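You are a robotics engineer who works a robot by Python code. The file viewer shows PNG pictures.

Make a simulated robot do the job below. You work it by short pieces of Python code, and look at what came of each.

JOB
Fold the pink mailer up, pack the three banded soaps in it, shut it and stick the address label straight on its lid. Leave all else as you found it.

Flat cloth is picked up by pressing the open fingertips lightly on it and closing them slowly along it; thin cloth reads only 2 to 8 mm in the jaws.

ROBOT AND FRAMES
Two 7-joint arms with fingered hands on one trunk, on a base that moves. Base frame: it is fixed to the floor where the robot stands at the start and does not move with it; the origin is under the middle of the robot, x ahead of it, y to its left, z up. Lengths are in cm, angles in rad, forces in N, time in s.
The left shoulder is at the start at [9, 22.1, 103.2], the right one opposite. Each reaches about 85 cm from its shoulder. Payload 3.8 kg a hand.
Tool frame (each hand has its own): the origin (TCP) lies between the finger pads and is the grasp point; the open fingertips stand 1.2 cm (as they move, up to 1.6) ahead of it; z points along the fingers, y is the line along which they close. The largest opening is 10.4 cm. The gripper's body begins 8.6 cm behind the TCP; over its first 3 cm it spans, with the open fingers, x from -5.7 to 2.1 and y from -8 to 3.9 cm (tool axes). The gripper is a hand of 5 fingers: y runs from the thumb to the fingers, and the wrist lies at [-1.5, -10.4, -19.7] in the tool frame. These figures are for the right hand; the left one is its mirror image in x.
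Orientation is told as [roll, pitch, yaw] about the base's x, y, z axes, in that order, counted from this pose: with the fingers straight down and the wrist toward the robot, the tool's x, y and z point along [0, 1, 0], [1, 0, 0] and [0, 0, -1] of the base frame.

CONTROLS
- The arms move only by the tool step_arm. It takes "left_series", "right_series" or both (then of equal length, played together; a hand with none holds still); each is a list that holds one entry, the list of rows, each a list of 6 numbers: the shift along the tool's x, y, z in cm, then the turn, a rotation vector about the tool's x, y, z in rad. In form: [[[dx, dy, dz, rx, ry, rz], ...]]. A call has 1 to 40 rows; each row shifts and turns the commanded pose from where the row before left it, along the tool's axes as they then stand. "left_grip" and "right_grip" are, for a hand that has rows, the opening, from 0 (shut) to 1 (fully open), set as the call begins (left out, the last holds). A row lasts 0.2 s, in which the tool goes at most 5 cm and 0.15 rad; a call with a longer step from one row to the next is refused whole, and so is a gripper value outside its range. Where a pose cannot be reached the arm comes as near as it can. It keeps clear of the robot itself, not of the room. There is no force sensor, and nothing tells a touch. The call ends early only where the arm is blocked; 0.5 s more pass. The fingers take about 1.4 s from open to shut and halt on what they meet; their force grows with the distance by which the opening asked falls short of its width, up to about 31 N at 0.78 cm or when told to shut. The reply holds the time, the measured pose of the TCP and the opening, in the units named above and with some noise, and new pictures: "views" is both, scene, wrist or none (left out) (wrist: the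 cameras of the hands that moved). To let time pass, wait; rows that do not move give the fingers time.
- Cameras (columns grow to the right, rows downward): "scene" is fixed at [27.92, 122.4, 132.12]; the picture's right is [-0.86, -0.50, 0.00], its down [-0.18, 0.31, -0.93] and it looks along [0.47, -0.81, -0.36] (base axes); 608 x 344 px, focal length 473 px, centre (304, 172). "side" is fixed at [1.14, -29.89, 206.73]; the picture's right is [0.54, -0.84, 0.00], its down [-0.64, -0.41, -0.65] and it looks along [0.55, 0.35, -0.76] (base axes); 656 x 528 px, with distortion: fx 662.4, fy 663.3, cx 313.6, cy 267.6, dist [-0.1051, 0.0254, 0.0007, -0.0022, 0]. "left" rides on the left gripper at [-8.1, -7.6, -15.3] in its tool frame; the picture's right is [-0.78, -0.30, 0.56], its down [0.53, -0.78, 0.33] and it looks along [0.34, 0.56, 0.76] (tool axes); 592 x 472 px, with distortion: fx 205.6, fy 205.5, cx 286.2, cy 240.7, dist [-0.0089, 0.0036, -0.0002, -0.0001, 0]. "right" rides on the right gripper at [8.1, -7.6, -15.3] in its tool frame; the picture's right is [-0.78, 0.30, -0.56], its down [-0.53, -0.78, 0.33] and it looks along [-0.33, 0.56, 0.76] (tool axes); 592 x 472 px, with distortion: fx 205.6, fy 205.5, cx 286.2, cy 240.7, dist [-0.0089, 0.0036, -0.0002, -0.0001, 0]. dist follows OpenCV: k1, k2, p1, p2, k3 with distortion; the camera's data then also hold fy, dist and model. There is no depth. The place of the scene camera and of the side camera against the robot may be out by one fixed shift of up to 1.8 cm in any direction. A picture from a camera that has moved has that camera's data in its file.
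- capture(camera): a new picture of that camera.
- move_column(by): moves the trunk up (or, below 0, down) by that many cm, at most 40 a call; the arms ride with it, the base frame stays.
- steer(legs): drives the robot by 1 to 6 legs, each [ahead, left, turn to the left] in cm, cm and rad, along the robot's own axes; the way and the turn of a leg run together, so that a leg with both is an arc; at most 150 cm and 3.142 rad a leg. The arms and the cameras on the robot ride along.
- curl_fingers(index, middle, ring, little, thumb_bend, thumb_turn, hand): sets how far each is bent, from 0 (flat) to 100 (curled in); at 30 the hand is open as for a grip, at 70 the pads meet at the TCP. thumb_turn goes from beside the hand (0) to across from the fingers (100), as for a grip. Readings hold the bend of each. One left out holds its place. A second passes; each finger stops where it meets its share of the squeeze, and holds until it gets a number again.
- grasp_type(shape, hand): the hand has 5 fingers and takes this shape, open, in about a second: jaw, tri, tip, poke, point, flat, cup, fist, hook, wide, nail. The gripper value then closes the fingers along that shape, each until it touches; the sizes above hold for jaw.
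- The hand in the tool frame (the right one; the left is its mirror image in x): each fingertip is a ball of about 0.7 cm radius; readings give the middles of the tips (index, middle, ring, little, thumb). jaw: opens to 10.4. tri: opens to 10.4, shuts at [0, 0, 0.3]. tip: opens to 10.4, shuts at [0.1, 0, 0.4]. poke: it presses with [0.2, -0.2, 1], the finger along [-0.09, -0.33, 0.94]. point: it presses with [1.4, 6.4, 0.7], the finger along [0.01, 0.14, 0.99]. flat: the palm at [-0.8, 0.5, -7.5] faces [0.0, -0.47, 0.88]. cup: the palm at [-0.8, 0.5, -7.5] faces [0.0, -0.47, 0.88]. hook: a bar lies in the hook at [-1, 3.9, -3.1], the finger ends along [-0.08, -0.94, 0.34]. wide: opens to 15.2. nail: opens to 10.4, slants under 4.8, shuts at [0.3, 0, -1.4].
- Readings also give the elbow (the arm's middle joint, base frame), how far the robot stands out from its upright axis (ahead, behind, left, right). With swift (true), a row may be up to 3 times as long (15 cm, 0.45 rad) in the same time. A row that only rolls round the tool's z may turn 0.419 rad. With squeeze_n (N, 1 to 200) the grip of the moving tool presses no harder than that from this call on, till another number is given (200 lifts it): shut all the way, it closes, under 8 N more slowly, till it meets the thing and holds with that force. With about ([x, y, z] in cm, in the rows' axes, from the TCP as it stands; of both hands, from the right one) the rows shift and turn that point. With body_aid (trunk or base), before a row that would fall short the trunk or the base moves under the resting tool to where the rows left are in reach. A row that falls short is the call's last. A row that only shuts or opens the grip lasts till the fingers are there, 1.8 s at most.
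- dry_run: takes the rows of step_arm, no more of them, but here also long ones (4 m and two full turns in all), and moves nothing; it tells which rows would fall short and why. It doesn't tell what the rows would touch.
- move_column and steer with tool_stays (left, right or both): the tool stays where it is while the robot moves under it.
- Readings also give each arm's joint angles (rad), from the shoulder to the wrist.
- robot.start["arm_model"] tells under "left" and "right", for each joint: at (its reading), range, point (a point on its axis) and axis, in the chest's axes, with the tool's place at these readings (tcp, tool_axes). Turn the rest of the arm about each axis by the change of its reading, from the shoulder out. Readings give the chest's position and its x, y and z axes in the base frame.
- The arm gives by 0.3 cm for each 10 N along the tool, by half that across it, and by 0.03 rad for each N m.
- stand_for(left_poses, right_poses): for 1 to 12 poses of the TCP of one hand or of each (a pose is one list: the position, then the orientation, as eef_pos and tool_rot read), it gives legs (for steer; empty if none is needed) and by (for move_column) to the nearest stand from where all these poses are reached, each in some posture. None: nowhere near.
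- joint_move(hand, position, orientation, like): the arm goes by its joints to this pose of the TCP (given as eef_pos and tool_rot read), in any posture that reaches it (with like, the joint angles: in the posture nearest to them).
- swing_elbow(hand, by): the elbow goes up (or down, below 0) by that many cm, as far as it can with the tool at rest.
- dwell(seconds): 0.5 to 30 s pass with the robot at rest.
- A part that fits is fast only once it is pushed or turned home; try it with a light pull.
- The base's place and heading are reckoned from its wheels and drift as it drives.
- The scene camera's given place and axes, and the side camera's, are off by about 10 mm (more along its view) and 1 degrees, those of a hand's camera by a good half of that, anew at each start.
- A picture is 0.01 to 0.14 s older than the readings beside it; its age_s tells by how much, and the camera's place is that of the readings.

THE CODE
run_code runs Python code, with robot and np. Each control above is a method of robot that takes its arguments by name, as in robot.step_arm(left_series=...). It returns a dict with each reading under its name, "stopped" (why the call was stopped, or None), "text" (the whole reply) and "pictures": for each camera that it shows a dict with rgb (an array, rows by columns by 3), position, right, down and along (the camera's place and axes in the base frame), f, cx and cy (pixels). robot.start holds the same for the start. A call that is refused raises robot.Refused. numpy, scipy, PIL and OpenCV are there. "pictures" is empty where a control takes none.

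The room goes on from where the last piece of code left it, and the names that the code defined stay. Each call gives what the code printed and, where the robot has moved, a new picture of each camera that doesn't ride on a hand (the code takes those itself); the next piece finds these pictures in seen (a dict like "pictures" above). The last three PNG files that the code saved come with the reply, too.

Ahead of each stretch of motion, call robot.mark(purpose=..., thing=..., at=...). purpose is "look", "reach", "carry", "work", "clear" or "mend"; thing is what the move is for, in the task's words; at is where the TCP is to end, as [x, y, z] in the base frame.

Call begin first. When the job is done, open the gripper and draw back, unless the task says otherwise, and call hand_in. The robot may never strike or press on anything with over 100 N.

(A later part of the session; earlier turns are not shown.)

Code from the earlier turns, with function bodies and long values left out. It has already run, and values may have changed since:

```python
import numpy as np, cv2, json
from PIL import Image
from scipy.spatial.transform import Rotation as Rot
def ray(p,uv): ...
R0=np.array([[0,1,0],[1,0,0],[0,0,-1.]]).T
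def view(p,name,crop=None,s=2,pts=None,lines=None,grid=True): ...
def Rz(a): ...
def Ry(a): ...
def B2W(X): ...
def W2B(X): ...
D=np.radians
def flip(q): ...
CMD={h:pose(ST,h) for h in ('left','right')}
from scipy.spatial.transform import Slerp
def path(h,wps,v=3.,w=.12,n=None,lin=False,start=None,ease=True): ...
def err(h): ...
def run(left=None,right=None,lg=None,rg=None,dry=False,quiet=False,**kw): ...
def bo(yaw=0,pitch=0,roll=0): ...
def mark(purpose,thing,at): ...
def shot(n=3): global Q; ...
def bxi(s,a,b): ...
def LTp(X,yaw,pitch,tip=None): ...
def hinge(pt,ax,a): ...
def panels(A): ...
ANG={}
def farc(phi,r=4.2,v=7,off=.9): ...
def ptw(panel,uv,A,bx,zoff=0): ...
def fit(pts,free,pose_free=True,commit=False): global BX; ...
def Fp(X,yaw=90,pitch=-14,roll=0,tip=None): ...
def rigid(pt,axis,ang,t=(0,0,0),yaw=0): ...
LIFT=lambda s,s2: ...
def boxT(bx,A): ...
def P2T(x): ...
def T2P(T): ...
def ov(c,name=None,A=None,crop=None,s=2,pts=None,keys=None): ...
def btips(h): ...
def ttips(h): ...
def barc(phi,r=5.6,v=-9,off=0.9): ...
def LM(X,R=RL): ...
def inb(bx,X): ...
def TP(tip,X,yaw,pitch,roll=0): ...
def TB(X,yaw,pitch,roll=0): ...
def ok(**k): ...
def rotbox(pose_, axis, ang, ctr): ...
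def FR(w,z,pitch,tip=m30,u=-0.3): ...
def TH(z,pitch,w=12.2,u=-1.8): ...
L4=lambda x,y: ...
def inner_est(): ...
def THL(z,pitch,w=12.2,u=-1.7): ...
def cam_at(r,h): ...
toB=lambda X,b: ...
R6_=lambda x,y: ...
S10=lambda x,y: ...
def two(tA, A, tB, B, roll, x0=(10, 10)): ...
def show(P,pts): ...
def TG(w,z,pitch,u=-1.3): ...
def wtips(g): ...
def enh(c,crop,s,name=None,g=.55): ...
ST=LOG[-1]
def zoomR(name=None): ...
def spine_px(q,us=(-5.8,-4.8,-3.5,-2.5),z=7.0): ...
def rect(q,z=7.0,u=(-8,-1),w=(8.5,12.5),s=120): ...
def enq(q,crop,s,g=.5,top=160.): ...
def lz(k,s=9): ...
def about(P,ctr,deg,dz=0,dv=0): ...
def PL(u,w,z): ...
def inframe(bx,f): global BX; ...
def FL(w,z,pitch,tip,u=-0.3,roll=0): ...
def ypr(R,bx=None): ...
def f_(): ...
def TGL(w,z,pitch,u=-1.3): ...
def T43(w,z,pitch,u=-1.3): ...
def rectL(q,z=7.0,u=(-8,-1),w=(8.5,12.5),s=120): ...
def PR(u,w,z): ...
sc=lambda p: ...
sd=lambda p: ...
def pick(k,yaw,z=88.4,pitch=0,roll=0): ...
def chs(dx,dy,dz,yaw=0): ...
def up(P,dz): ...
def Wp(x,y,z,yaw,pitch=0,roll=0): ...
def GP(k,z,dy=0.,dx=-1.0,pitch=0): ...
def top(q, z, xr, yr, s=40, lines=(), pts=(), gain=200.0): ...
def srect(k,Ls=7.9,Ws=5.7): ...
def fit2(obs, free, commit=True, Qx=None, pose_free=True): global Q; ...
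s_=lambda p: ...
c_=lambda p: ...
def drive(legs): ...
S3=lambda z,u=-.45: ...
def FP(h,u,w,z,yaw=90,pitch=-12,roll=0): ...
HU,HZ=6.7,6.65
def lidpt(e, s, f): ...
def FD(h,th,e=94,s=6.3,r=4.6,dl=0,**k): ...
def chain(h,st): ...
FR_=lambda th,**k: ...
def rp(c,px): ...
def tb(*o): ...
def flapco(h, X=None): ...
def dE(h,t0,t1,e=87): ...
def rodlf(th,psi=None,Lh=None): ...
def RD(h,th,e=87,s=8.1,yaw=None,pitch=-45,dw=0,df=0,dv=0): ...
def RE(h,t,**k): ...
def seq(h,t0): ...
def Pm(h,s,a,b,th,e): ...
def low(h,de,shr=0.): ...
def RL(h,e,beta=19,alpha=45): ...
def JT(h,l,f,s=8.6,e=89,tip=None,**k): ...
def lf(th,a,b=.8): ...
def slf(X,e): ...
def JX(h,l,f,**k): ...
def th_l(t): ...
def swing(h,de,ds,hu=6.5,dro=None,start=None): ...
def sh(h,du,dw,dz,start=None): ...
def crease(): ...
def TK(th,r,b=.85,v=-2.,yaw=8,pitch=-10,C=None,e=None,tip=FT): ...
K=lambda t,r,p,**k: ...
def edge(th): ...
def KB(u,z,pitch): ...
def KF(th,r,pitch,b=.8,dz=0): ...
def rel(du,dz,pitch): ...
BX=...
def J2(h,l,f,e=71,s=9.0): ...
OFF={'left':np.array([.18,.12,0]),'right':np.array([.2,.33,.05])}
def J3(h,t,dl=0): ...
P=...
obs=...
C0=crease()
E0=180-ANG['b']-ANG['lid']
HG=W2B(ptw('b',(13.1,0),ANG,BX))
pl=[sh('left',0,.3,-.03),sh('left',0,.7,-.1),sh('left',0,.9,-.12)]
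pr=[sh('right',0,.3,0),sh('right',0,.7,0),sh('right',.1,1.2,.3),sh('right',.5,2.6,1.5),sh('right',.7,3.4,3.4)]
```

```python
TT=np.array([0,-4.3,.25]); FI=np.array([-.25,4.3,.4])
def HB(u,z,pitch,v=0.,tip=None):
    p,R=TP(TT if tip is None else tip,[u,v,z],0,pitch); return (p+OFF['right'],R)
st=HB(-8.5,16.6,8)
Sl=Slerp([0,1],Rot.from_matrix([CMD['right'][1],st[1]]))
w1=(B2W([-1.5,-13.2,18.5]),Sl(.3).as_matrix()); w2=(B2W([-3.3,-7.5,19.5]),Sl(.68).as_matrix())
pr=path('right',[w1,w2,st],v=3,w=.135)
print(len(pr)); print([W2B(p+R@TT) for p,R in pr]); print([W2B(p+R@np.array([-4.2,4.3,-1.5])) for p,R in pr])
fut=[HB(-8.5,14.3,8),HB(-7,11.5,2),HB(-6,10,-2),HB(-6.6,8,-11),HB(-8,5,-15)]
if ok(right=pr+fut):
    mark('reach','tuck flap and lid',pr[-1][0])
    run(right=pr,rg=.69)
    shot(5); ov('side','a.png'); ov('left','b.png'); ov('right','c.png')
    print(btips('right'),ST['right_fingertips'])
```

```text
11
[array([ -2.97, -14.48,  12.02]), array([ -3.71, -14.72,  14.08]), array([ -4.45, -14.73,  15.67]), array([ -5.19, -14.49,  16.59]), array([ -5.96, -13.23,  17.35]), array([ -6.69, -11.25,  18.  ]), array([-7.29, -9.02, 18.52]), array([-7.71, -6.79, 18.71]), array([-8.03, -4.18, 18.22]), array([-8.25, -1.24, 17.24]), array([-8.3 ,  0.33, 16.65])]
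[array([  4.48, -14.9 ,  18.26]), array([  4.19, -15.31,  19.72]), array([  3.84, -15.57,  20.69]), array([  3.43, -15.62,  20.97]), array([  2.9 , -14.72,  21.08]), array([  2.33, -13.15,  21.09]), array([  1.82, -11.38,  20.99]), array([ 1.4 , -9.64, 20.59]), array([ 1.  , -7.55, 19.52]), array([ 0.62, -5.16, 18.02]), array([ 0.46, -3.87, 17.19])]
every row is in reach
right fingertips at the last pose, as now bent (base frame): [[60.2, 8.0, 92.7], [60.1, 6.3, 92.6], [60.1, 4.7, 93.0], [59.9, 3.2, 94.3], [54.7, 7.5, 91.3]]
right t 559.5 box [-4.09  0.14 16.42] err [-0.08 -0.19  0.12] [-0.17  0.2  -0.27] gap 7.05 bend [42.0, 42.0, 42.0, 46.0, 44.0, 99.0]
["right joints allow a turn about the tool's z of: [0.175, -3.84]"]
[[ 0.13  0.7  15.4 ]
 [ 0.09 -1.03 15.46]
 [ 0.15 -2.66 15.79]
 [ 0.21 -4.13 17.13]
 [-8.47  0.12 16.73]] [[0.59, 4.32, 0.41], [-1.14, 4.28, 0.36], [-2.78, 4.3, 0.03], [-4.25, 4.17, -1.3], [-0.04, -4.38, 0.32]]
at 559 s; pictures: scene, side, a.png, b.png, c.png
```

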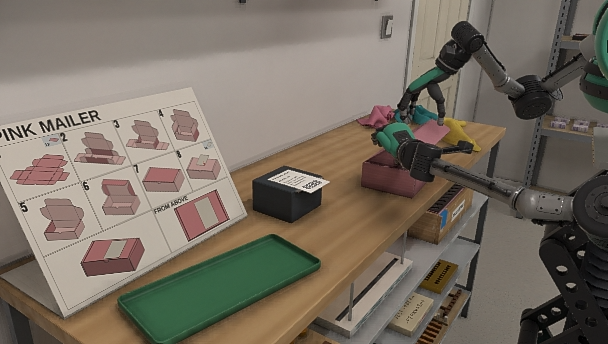

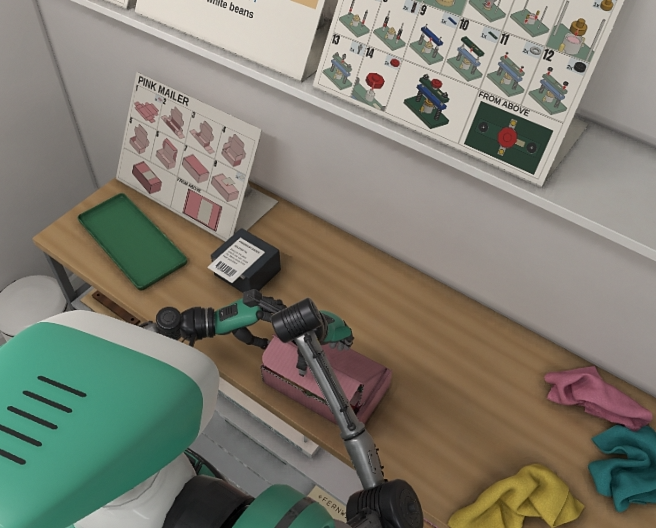

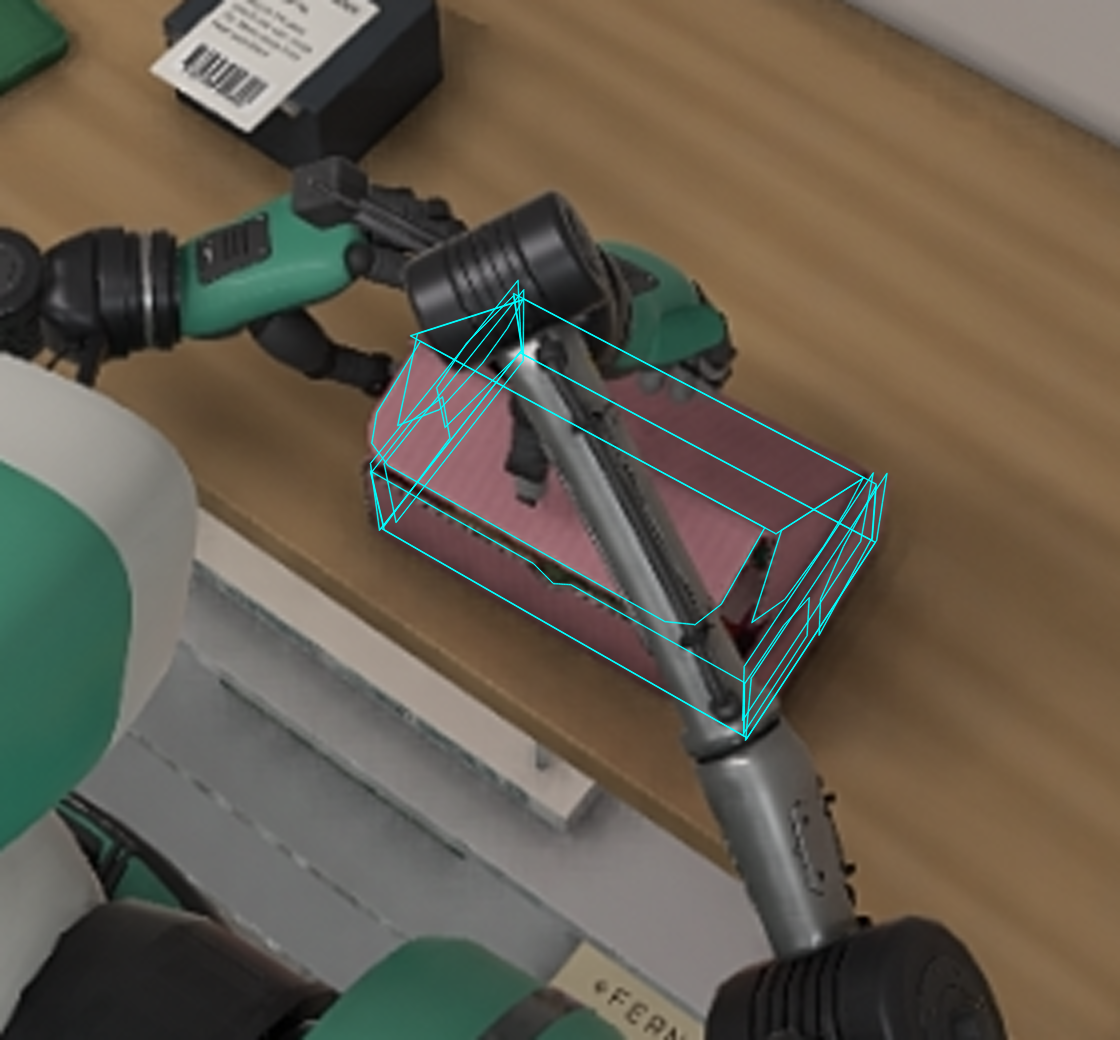

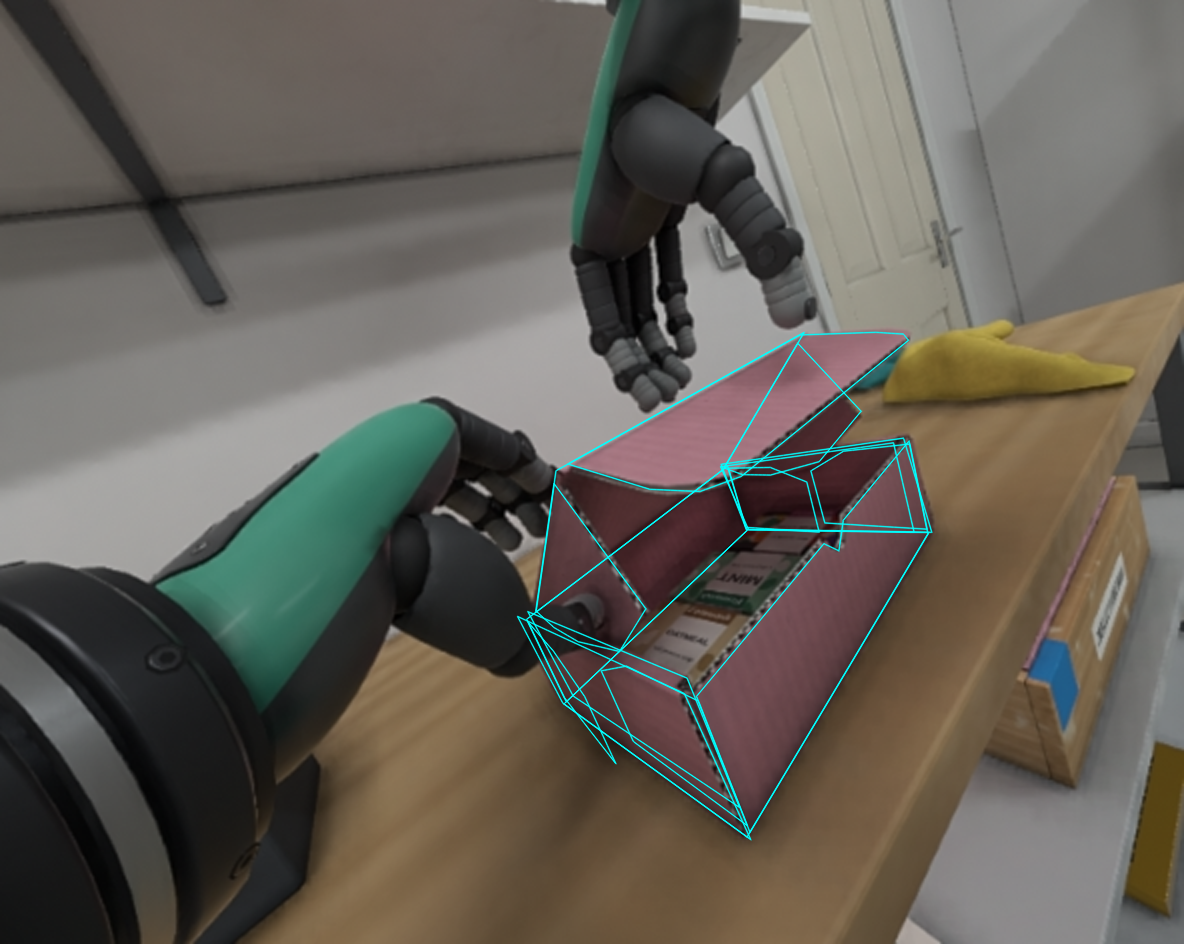

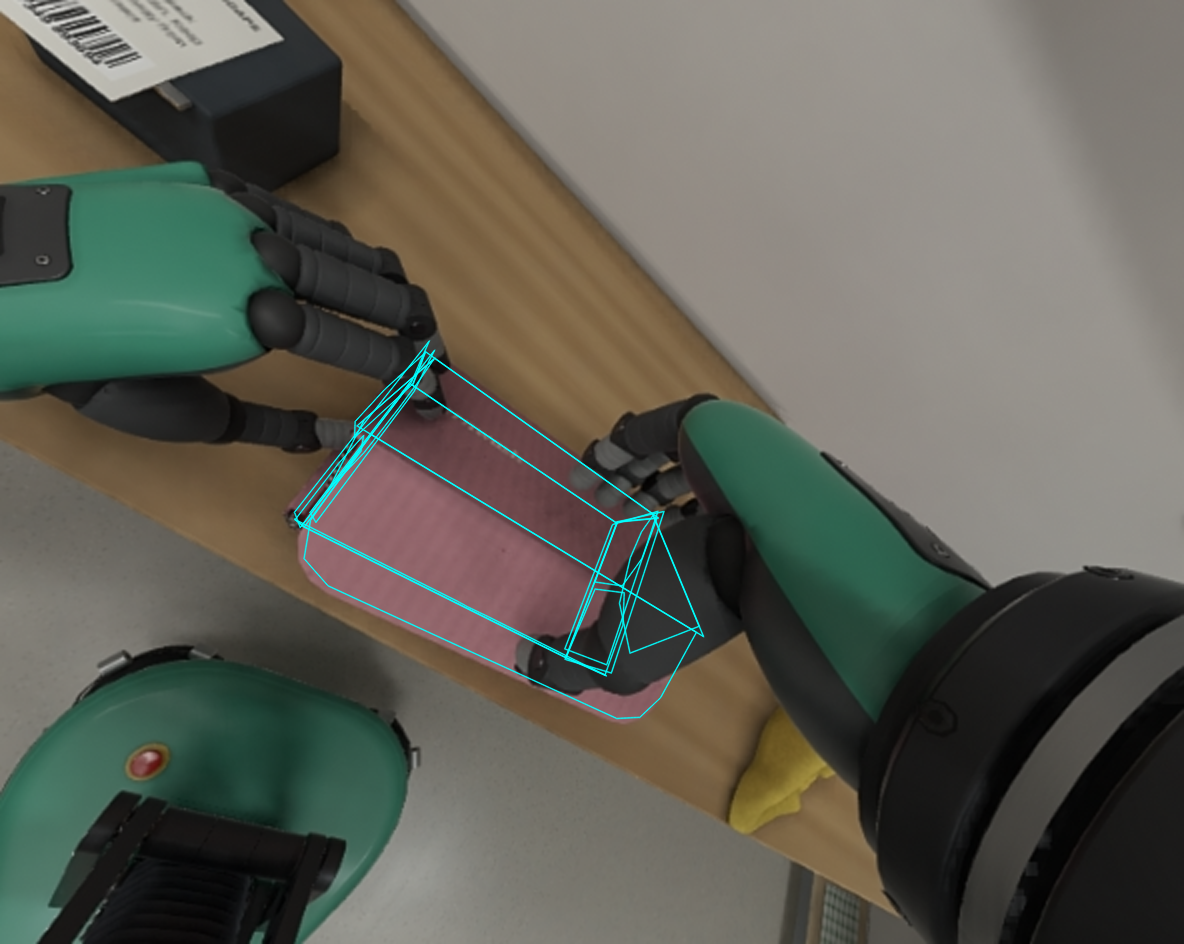

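```python
def zz(c,crop,s,name=None):
    a=view(Q[c],None,crop,s); return (np.clip(a/170.,0,1)**.75*255).astype(np.uint8)
Image.fromarray(zz('left',(265,155,470,365),5)).save('a.png')
Image.fromarray(zz('right',(135,165,345,370),5)).save('b.png')
Image.fromarray(zz('side',(255,315,400,440),8)).save('c.png')
for c in Q: print(c,W2B(Q[c]['position']))
```

```text
scene [-35.3  115.14  47.  ]
side [-60.33 -37.29 121.94]
left [-17.01  17.88  17.09]
right [-9.44  7.93 32.58]
at 559 s; pictures: a.png, b.png, c.png
```

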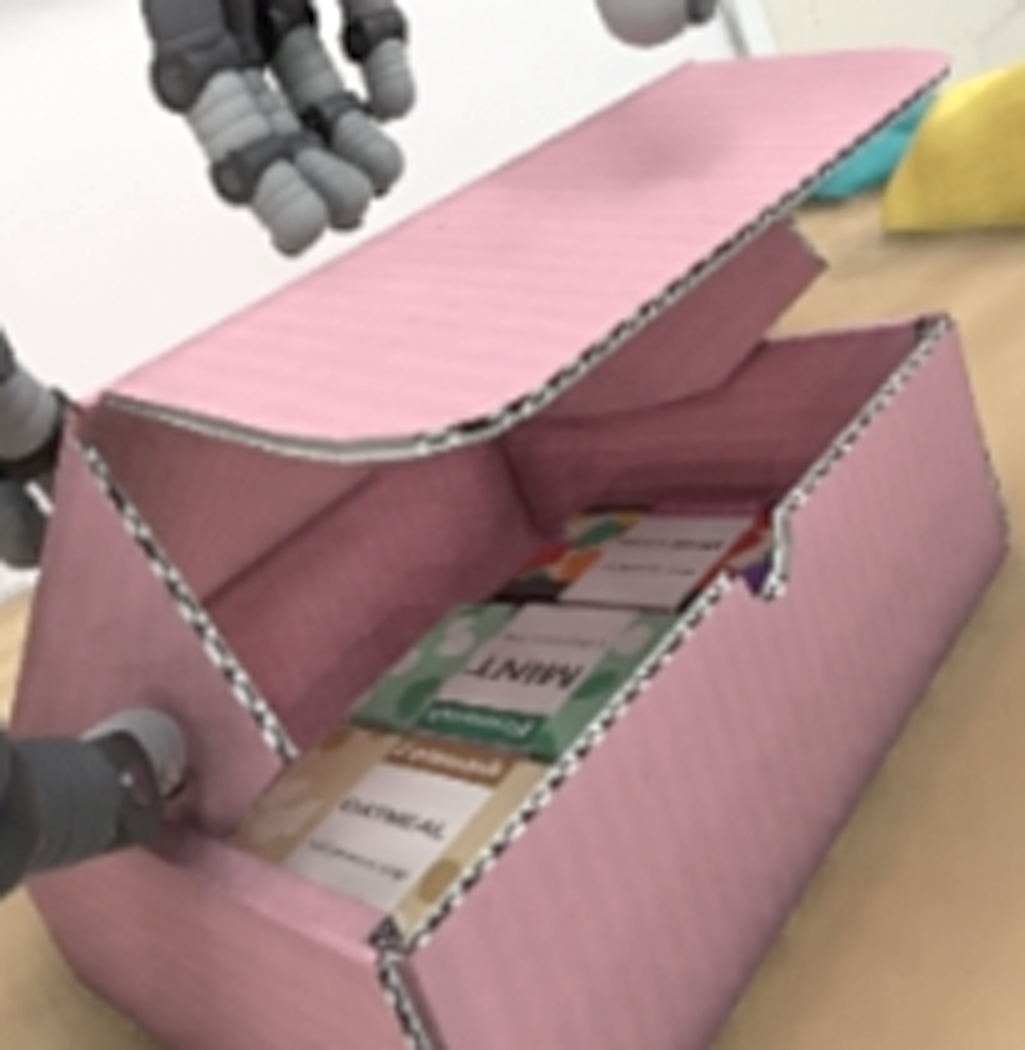

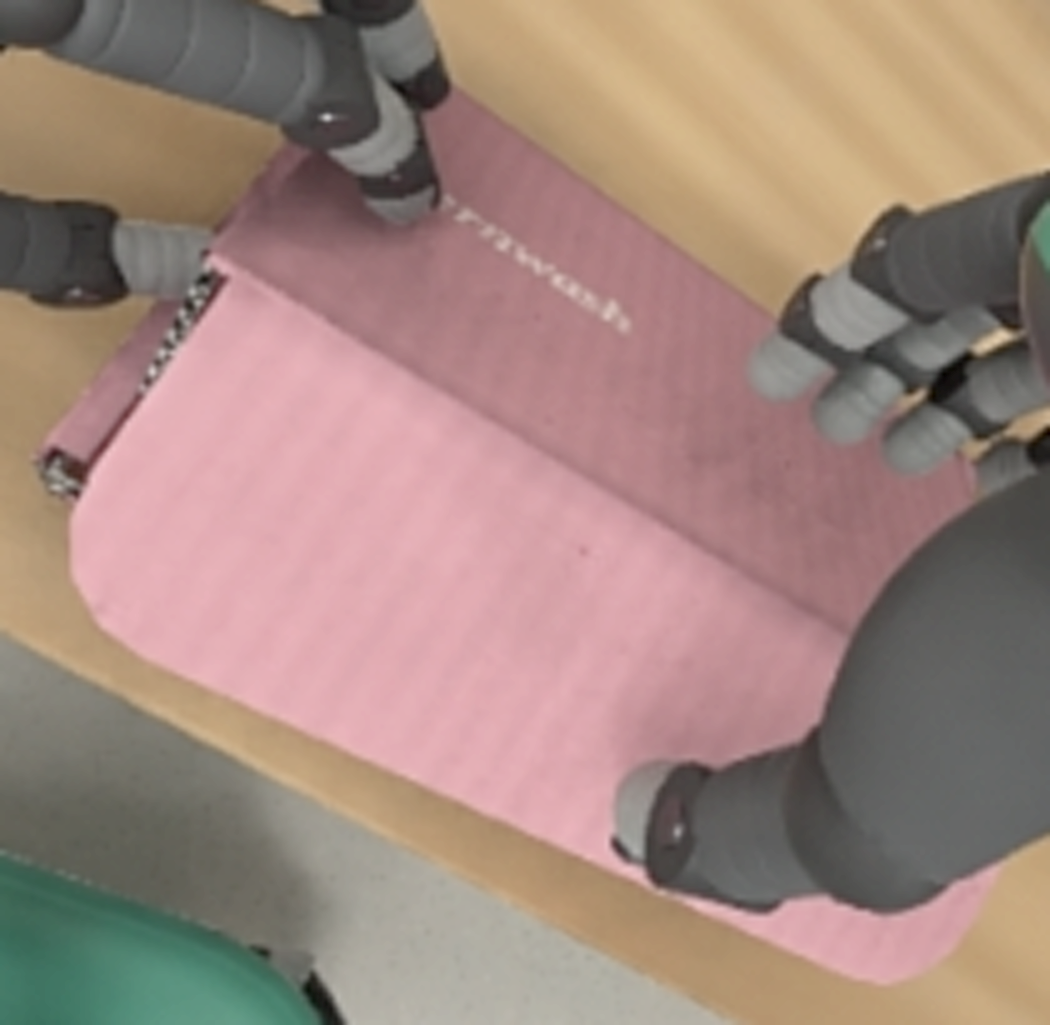

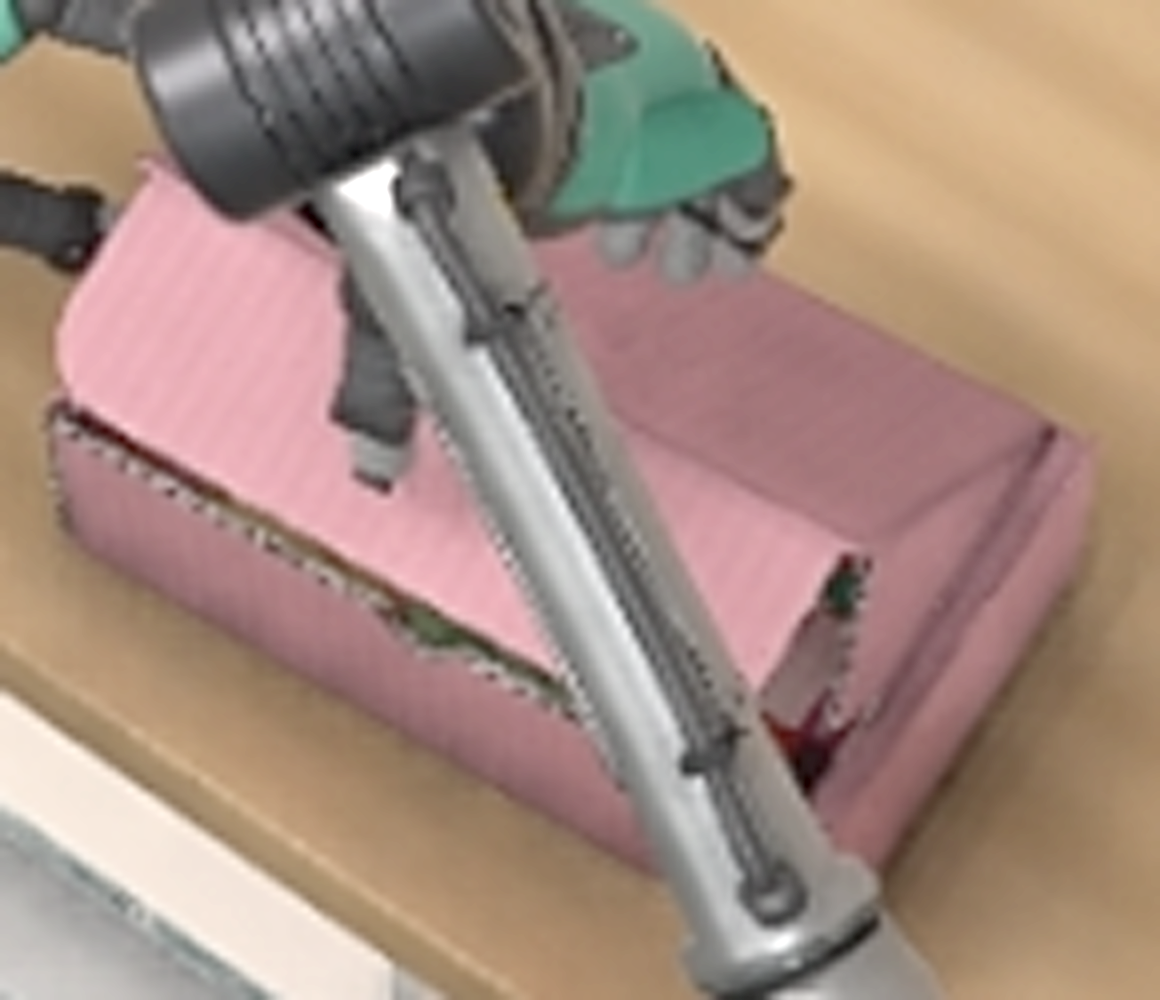

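```python
def uzline(c,px):
    q=Q[c]; d=ray(q,px); d=d[1] if isinstance(d,tuple) else d; d=np.ravel(d)@Rz(BX['th']); o=W2B(q['position']); n=np.array([-d[2],d[0]]); n/=np.linalg.norm(n); return n,n@o[[0,2]]
ZC={'left':((265,155),5),'right':((135,165),5),'side':((255,315),8)}
def uz(name,*o):
    L=[uzline(c,np.array(p)/ZC[c][1]+ZC[c][0]) for c,p in o]; w=np.array([.5 if c=='side' else 1 for c,p in o])
    A=np.array([l[0] for l in L]); b=np.array([l[1] for l in L]); x=np.linalg.lstsq(A*w[:,None],b*w,rcond=None)[0]; print(name,x,A@x-b); return x
ed=uz('edge',('left',(597,345)),('left',(778,204)),('right',(300,729)),('right',(560,848)),('side',(200,472)),('side',(500,632)))
cr=uz('crease outer',('left',(400,228)),('left',(600,113)),('right',(400,368)),('right',(700,545)),('side',(700,458)))
fw=uz('front top',('left',(560,770)),('left',(860,423)),('side',(300,563)),('side',(520,683)),('right',(65,485)))
hg=uz('hinge',('right',(600,196)),('right',(720,282)),('side',(900,349)),('left',(290,535)))
print(np.linalg.norm(ed-cr),np.degrees(np.arctan2(*(cr-ed)[::-1])),np.linalg.norm(cr-hg),np.degrees(np.arctan2((cr-hg)[1],-(cr-hg)[0])))
for c,p in (('right',(600,196)),('side',(900,349)),('left',(290,535)),('left',(560,770)),('side',(300,563))):
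    n,b=uzline(c,np.array(p)/ZC[c][1]+ZC[c][0]); print(c,[(z,round((b-n[1]*z)/n[0],2)) for z in (6.5,6.65,6.8)])
```

```text
edge [-9.54 13.3 ] [-0.    0.04  0.02  0.03 -0.06 -0.24]
crease outer [-3.81 14.88] [ 0.01 -0.01  0.05 -0.01 -0.16]
front top [-7.28  7.07] [-0.05  0.04  0.08 -0.01 -0.01]
hinge [6.14 6.79] [-0.   -0.    0.01  0.  ]
5.943693394194185 15.385238958788971 12.823407350387782 39.109264631232385
right [(6.5, np.float64(6.32)), (6.65, np.float64(6.23)), (6.8, np.float64(6.14))]
side [(6.5, np.float64(6.3)), (6.65, np.float64(6.21)), (6.8, np.float64(6.12))]
left [(6.5, np.float64(6.79)), (6.65, np.float64(6.46)), (6.8, np.float64(6.12))]
left [(6.5, np.float64(-6.65)), (6.65, np.float64(-6.8)), (6.8, np.float64(-6.95))]
side [(6.5, np.float64(-7.11)), (6.65, np.float64(-7.18)), (6.8, np.float64(-7.25))]
at 559 s; pictures: none, as the robot has not moved
```

```python
OFF['right']=np.array([.1,.2,-.05])
pr=[HB(-8.65,15.9,8),HB(-8.85,14.9,8),HB(-8.95,14.2,8.3),HB(-9.0,13.95,8.6)]
pl=[CMD['left']]*4+[sh('left',.1,.6,.3),sh('left',.5,1.9,1.3),sh('left',1.2,3.2,2.4)]
def BS(u,v,z,yaw=-86.3,lean=10):
    R=Rz(BX['th'])@Ry(D(lean))@Rz(-BX['th'])@bo(yaw,0,0); return (B2W([u,v,z]),R)
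Sl=Slerp([0,1],Rot.from_matrix([pl[-1][1],BS(0,0,0)[1]]))
w1=(B2W([5,14,13.5]),Sl(.35).as_matrix()); w2=(B2W([9.6,9.5,11]),Sl(.72).as_matrix()); w3=BS(9.6,3.2,6.8); w4=BS(8.3,1.7,5.3)
pl2=path('left',[w1,w2,w3,w4],v=3,w=.135,start=pl[-1])
print(len(pl2)); print([W2B(p+R@np.array([0,-4.7,.25])) for p,R in pl2]); print([W2B(p+R@np.array([-.6,4.7,.4])) for p,R in pl2]); print([W2B(p+R@np.array([-8.1,-7.6,-15.3])) for p,R in pl2])
if ok(left=pl+pl2,right=pr):
    mark('reach','tuck flap and lid: take over from the left hand',pr[-1][0])
    run(left=pl,right=pr)
    shot(); ov('left','b.png'); ov('right','c.png'); print(btips('right'))
```

```text
11
[array([-1.41, 15.83,  9.82]), array([ 0.19, 16.47, 10.28]), array([ 1.8 , 16.98, 10.66]), array([ 3.47, 17.33, 10.97]), array([ 5.5 , 16.73, 10.83]), array([ 7.37, 15.37, 10.32]), array([ 8.35, 13.79,  9.7 ]), array([ 8.69, 11.71,  8.74]), array([9.04, 9.24, 7.43]), array([8.91, 7.21, 5.97]), array([7.96, 6.39, 5.11])]
[array([ 3.34, 11.01, 16.37]), array([ 4.69, 10.69, 16.21]), array([ 5.96, 10.34, 15.89]), array([ 7.18,  9.92, 15.45]), array([ 8.68,  8.65, 14.5 ]), array([ 9.94,  6.76, 13.16]), array([10.23,  4.78, 11.68]), array([9.88, 2.44, 9.9 ]), array([ 9.5 , -0.16,  7.78]), array([ 8.9 , -2.21,  5.83]), array([ 7.94, -3.03,  4.96])]
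[array([-14.55,  21.98,  20.09]), array([-12.05,  22.75,  21.53]), array([-9.51, 23.24, 22.85]), array([-6.88, 23.4 , 24.08]), array([-3.89, 22.44, 24.79]), array([-1.08, 20.58, 25.07]), array([ 0.82, 18.35, 25.14]), array([ 1.99, 15.52, 24.75]), array([ 3.13, 12.2 , 23.93]), array([ 3.47,  9.58, 22.72]), array([ 2.51,  8.76, 21.86])]
every row is in reach
left fingertips at the last pose, as now bent (base frame): [[68.9, 6.3, 90.9], [70.5, 6.4, 90.6], [72.3, 6.5, 90.7], [73.9, 6.3, 91.7], [69.2, 11.4, 91.0]]
right fingertips at the last pose, as now bent (base frame): [[60.6, 7.9, 98.4], [60.6, 6.2, 98.4], [60.7, 4.5, 98.7], [60.8, 3.0, 100.1], [52.1, 7.3, 99.8]]
left t 561.3 box [ 0.18 13.59 13.23] err [-0.13 -0.11  0.12] [0.16 0.15 0.07] gap 3.57 bend [57.0, 56.0, 57.0, 56.0, 56.0, 100.0]
right t 561.3 box [-4.61 -0.11 13.71] err [-0.   -0.31  0.21] [ 0.17 -0.29  0.03] gap 7.08 bend [42.0, 42.0, 42.0, 46.0, 44.0, 99.0]
["left joints allow a turn about the tool's z of: [2.793, -0.349]", "right joints allow a turn about the tool's z of: [0.349, -3.84]"]
[[-0.4   0.49 12.68]
 [-0.43 -1.24 12.73]
 [-0.36 -2.88 13.05]
 [-0.3  -4.36 14.38]
 [-8.99 -0.15 14.03]]
at 561 s; pictures: scene, side, b.png, c.png
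```

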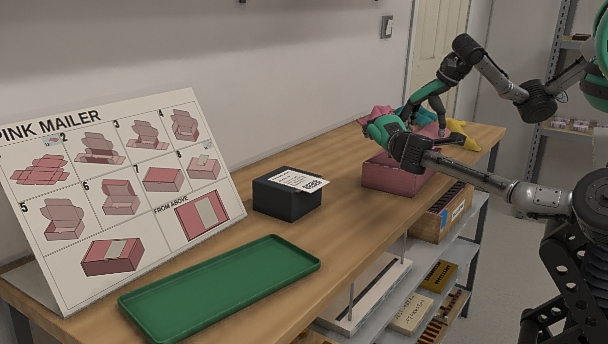

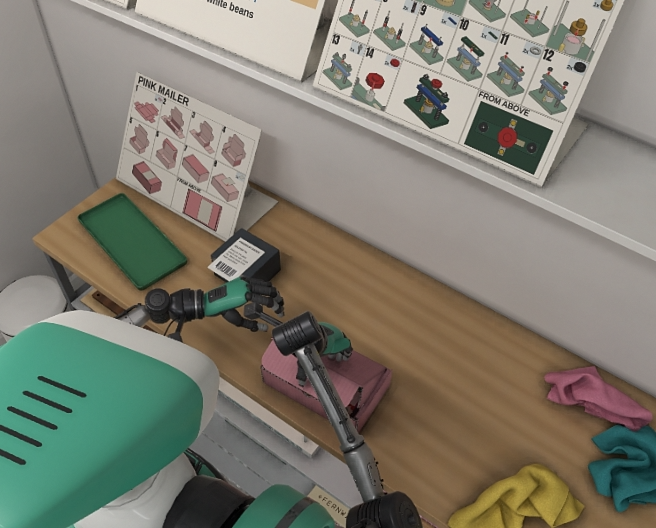

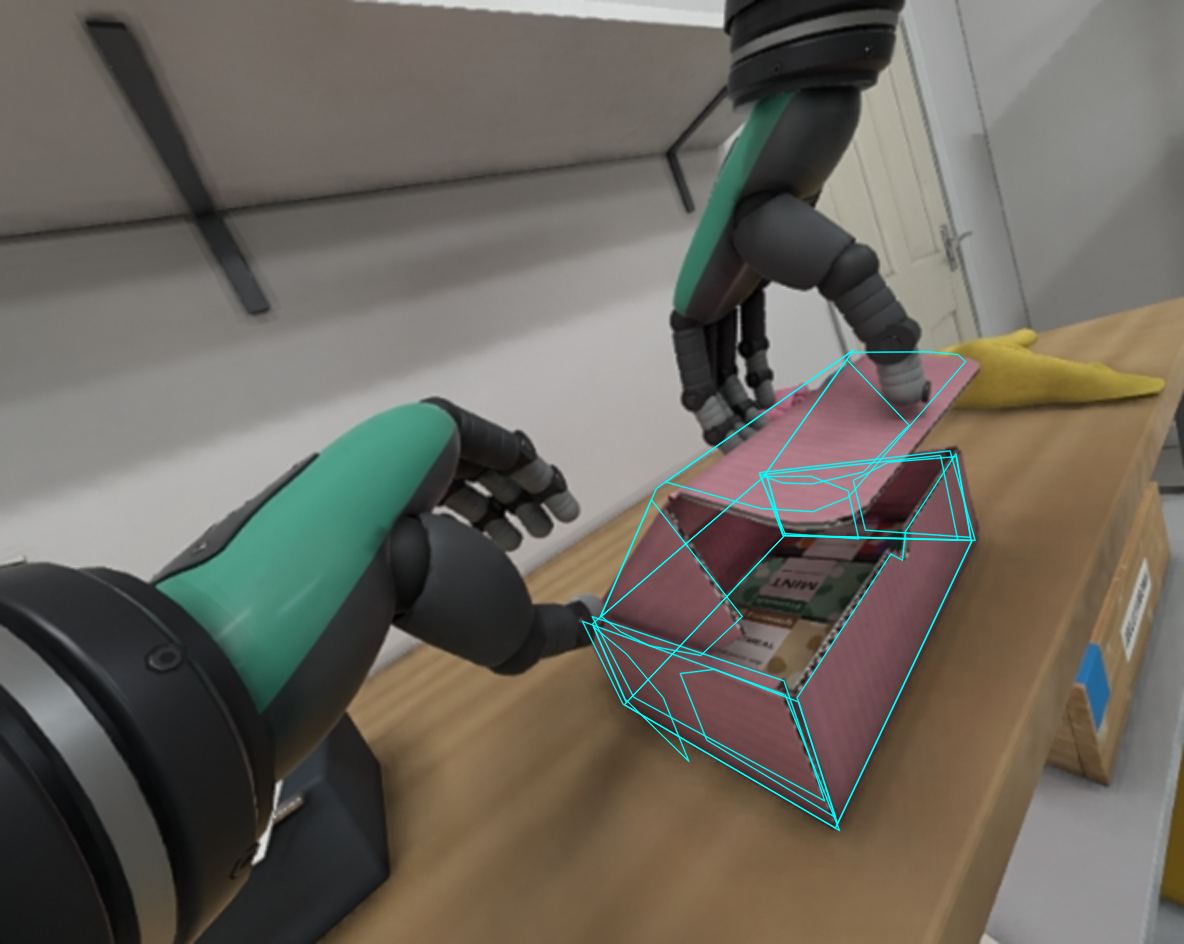

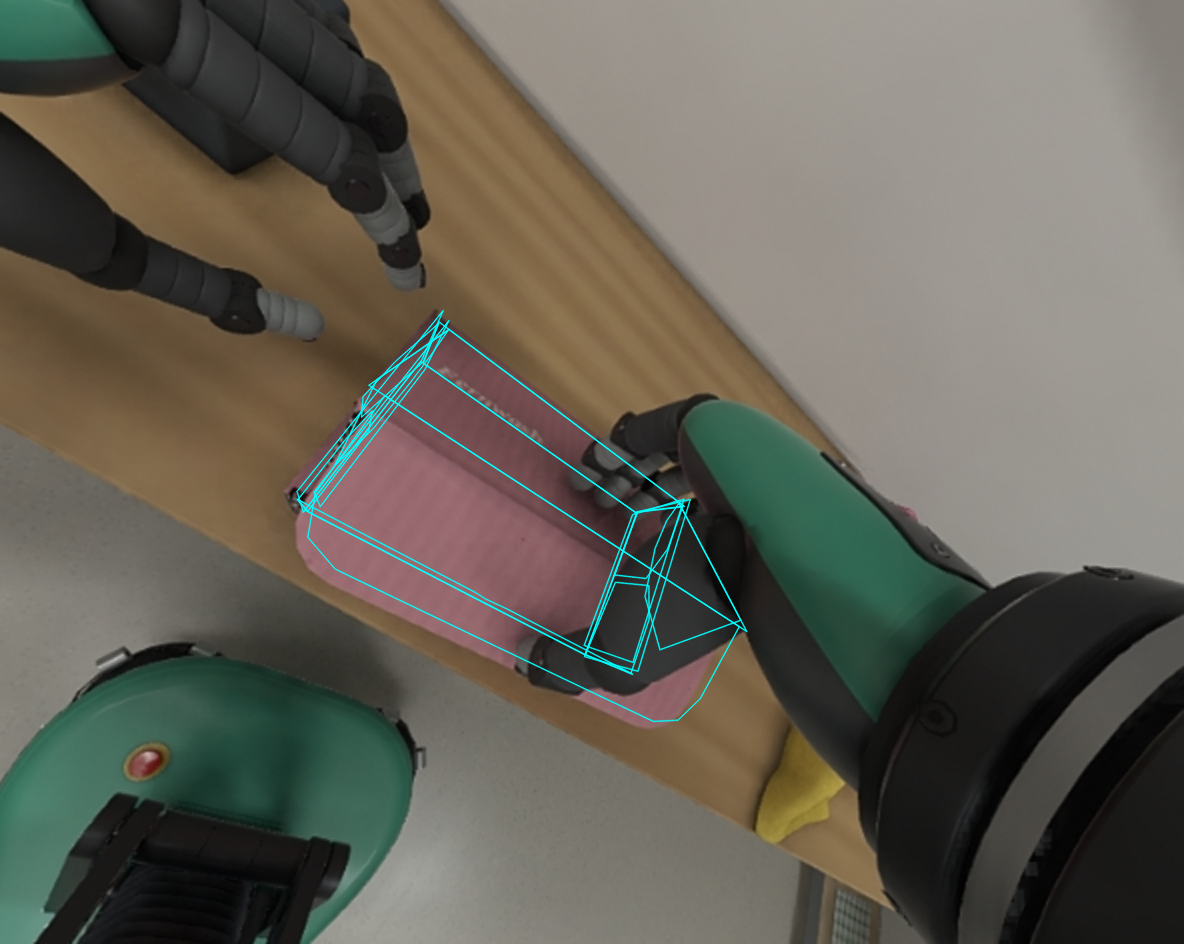

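```python
w3=BS(9.4,3.2,6.8); w4=BS(7.75,1.9,5.45)
pl2=path('left',[w1,w2,w3,w4],v=3,w=.135)
if ok(left=pl2):
    mark('reach','back wall of the pink mailer, to steady it',pl2[-1][0])
    run(left=pl2,lg=.77)
    ANG.update(lid=180-ANG['b']-36.5,tuck=54)
    shot(); ov('left','b.png'); ov('right','c.png'); ov('scene','a.png'); print(btips('left'),btips('right'))
```

```text
every row is in reach
left fingertips at the last pose, as now bent (base frame): [[68.3, 6.5, 91.1], [70.0, 6.6, 90.8], [71.7, 6.7, 90.9], [73.3, 6.5, 91.8], [68.6, 11.6, 91.1]]
left t 564.1 box [7.75 1.82 5.34] err [ 0.   -0.08 -0.11] [ 0.46 -0.16  0.06] gap 7.95 bend [39.0, 39.0, 39.0, 41.0, 40.0, 99.0]
["left joints allow a turn about the tool's z of: [0.0, -1.396]"]
[[ 7.41 -2.85  4.92]
 [ 8.97 -2.81  4.69]
 [10.83 -2.78  4.72]
 [12.58 -2.69  5.98]
 [ 7.4   6.59  5.17]] [[-0.31  0.52 12.43]
 [-0.35 -1.07 12.41]
 [-0.27 -2.85 12.8 ]
 [-0.21 -4.33 14.13]
 [-8.9  -0.12 13.78]]
at 564 s; pictures: scene, side, b.png, c.png, a.png
```

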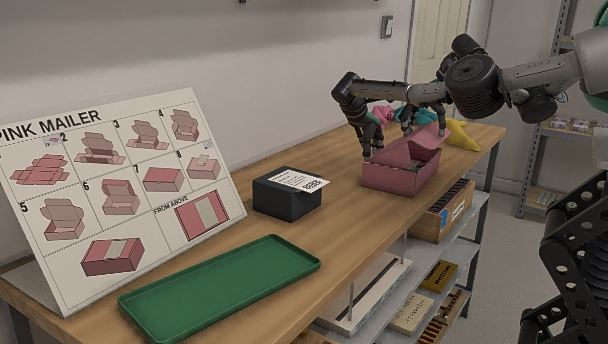

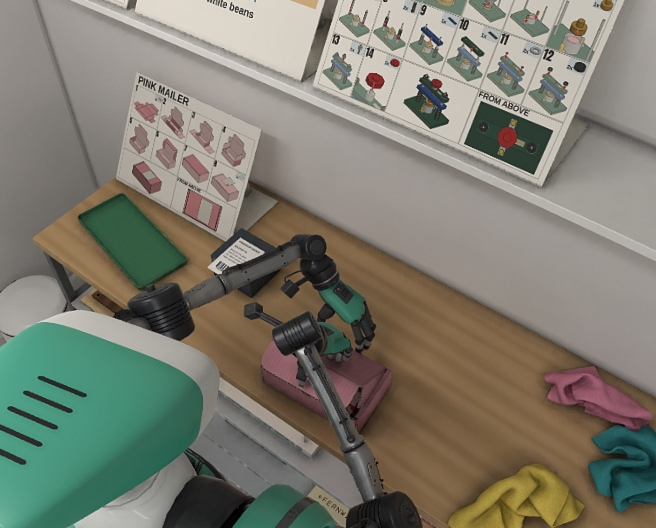

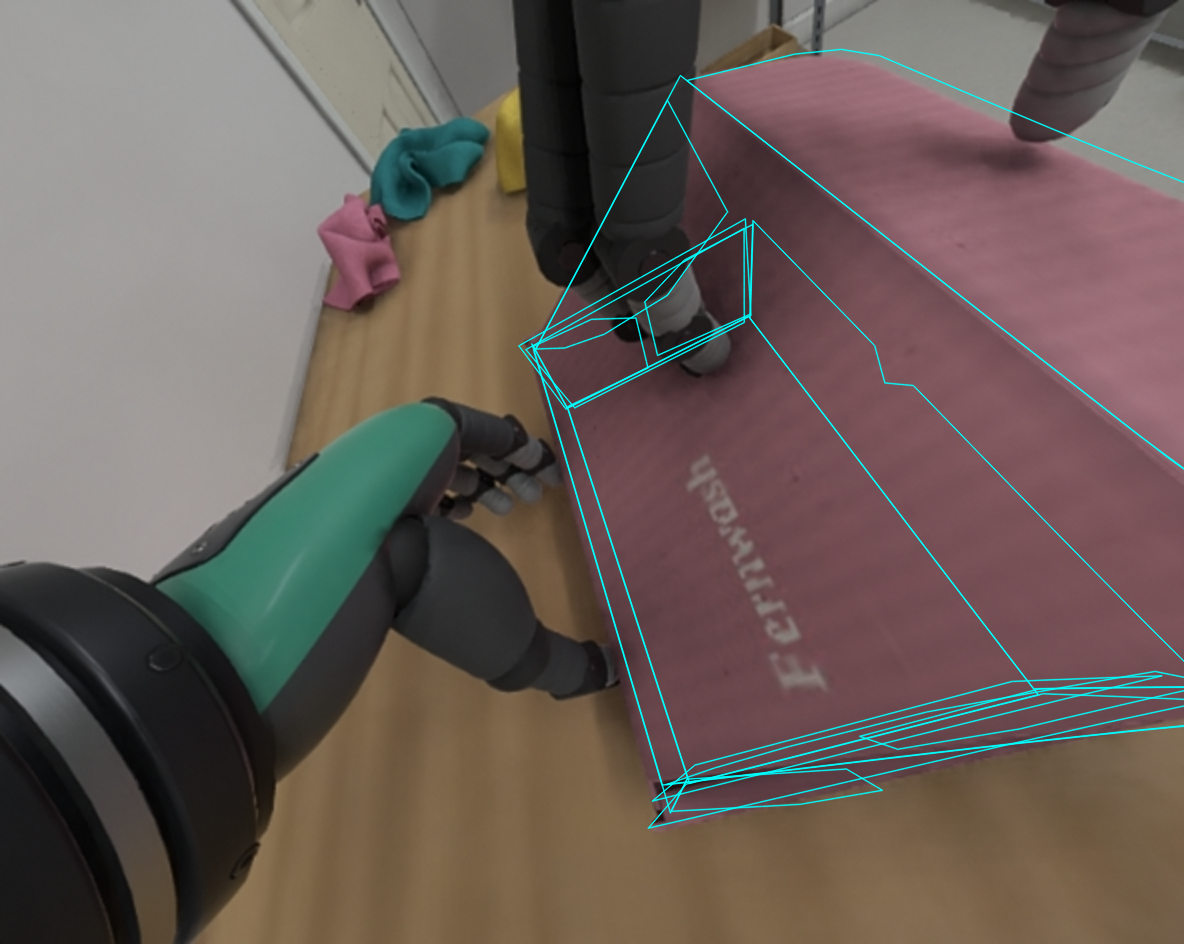

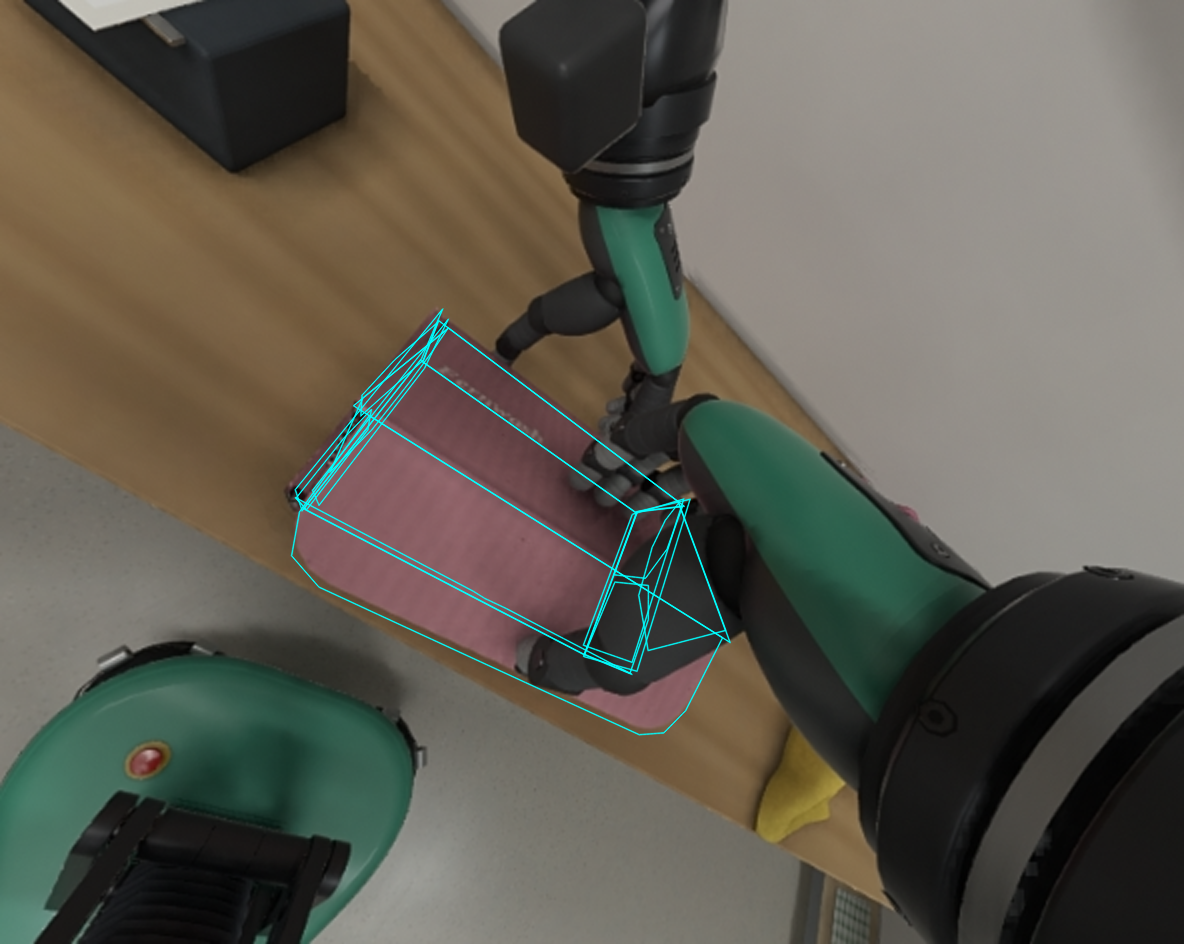

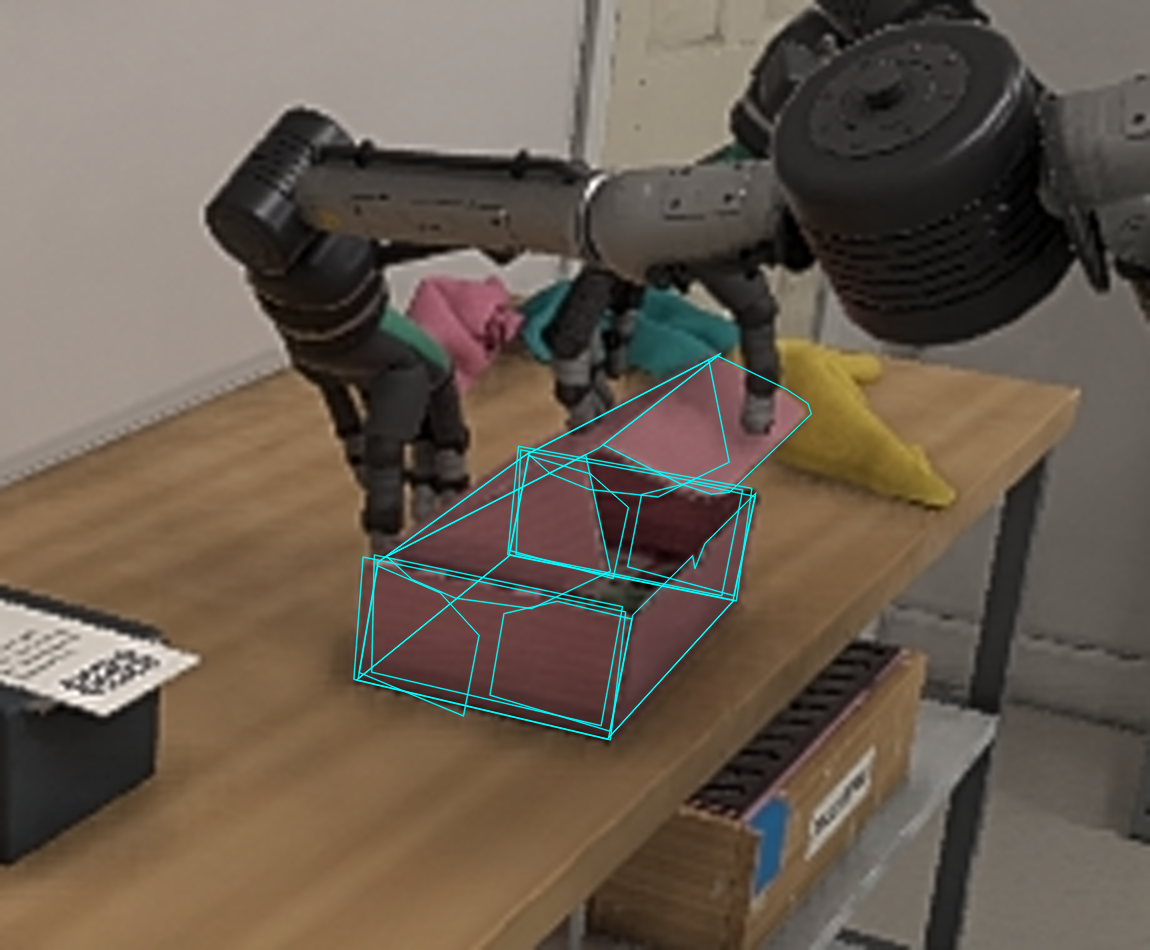

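```python
TT=np.array([0,-4.35,.3]); FI=np.array([-.25,4.3,.4]); LL=12.78
from scipy.optimize import brentq
def TBp(e,th,r,hu=6.35,bt=.85,bf=.8):
    a=D(e); C=np.array([hu-LL*np.cos(a),HZ+LL*np.sin(a)]); t=D(e-th)
    T=C+r*np.array([-np.cos(t),np.sin(t)])+bt*np.array([np.sin(t),np.cos(t)])
    def g(p):
        d=(Ry(D(p))@R0@(FI-TT))[[0,2]]; F=T+d-[hu,HZ]; return F@[np.sin(a),np.cos(a)]-bf
    p=brentq(g,-40,40); return HB(T[0],T[1],p,v=.05),T,p
seqB=[(36,57,5.2,6.15),(35.3,66,4.95,6.2),(34.4,77,4.72,6.3),(33.5,88,4.5,6.35),(32.7,98,4.3,6.4),(32,106,4.18,6.4),(31.8,109,4.15,6.4)]
pr=[]
for e,th,r,hu in seqB:
    ps,T,p=TBp(e,th,r,hu); pr.append(ps); print(T,round(p,1),W2B(ps[0]+ps[1]@FI))
if ok(right=pr):
    mark('work','fold the tuck flap in',pr[-1][0])
    run(right=pr)
    ANG.update(b=93,lid=180-93-32,tuck=105)
    shot(); ov('left','b.png'); ov('right','c.png'); ov('scene','a.png'); print(btips('left')[[0,4]],btips('right')[[0,1,4]])
```

```text
[-9.35 13.09] 2.4 [-0.61  0.   12.57]
[-8.92 12.24] -0.5 [-0.17  0.   12.16]
[-8.29 11.3 ] -3.3 [ 0.45  0.   11.65]
[-7.61 10.53] -4.7 [ 1.12  0.   11.09]
[-6.92 10.  ] -4.7 [ 1.8   0.   10.56]
[-6.41  9.64] -4.4 [ 2.32  0.   10.15]
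[-6.21  9.53] -4.2 [ 2.52  0.   10.01]
every row is in reach
right fingertips at the last pose, as now bent (base frame): [[63.6, 7.9, 95.9], [63.6, 6.3, 95.9], [63.5, 4.5, 96.2], [63.3, 3.1, 97.6], [54.9, 7.4, 95.4]]
right t 565.9 box [-2.02 -0.04 10.42] err [-0.23 -0.29  0.33] [-0.17 -0.12  0.21] gap 7.28 bend [44.0, 44.0, 47.0, 47.0, 40.0, 99.0]
["right joints allow a turn about the tool's z of: [0.698, -4.014]"]
[[ 7.32 -2.81  5.04]
 [ 7.29  6.64  5.27]] [[ 2.02  0.56 10.27]
 [ 2.19 -1.17 10.3 ]
 [-6.61 -0.09  9.76]]
at 566 s; pictures: scene, side, b.png, c.png, a.png
```

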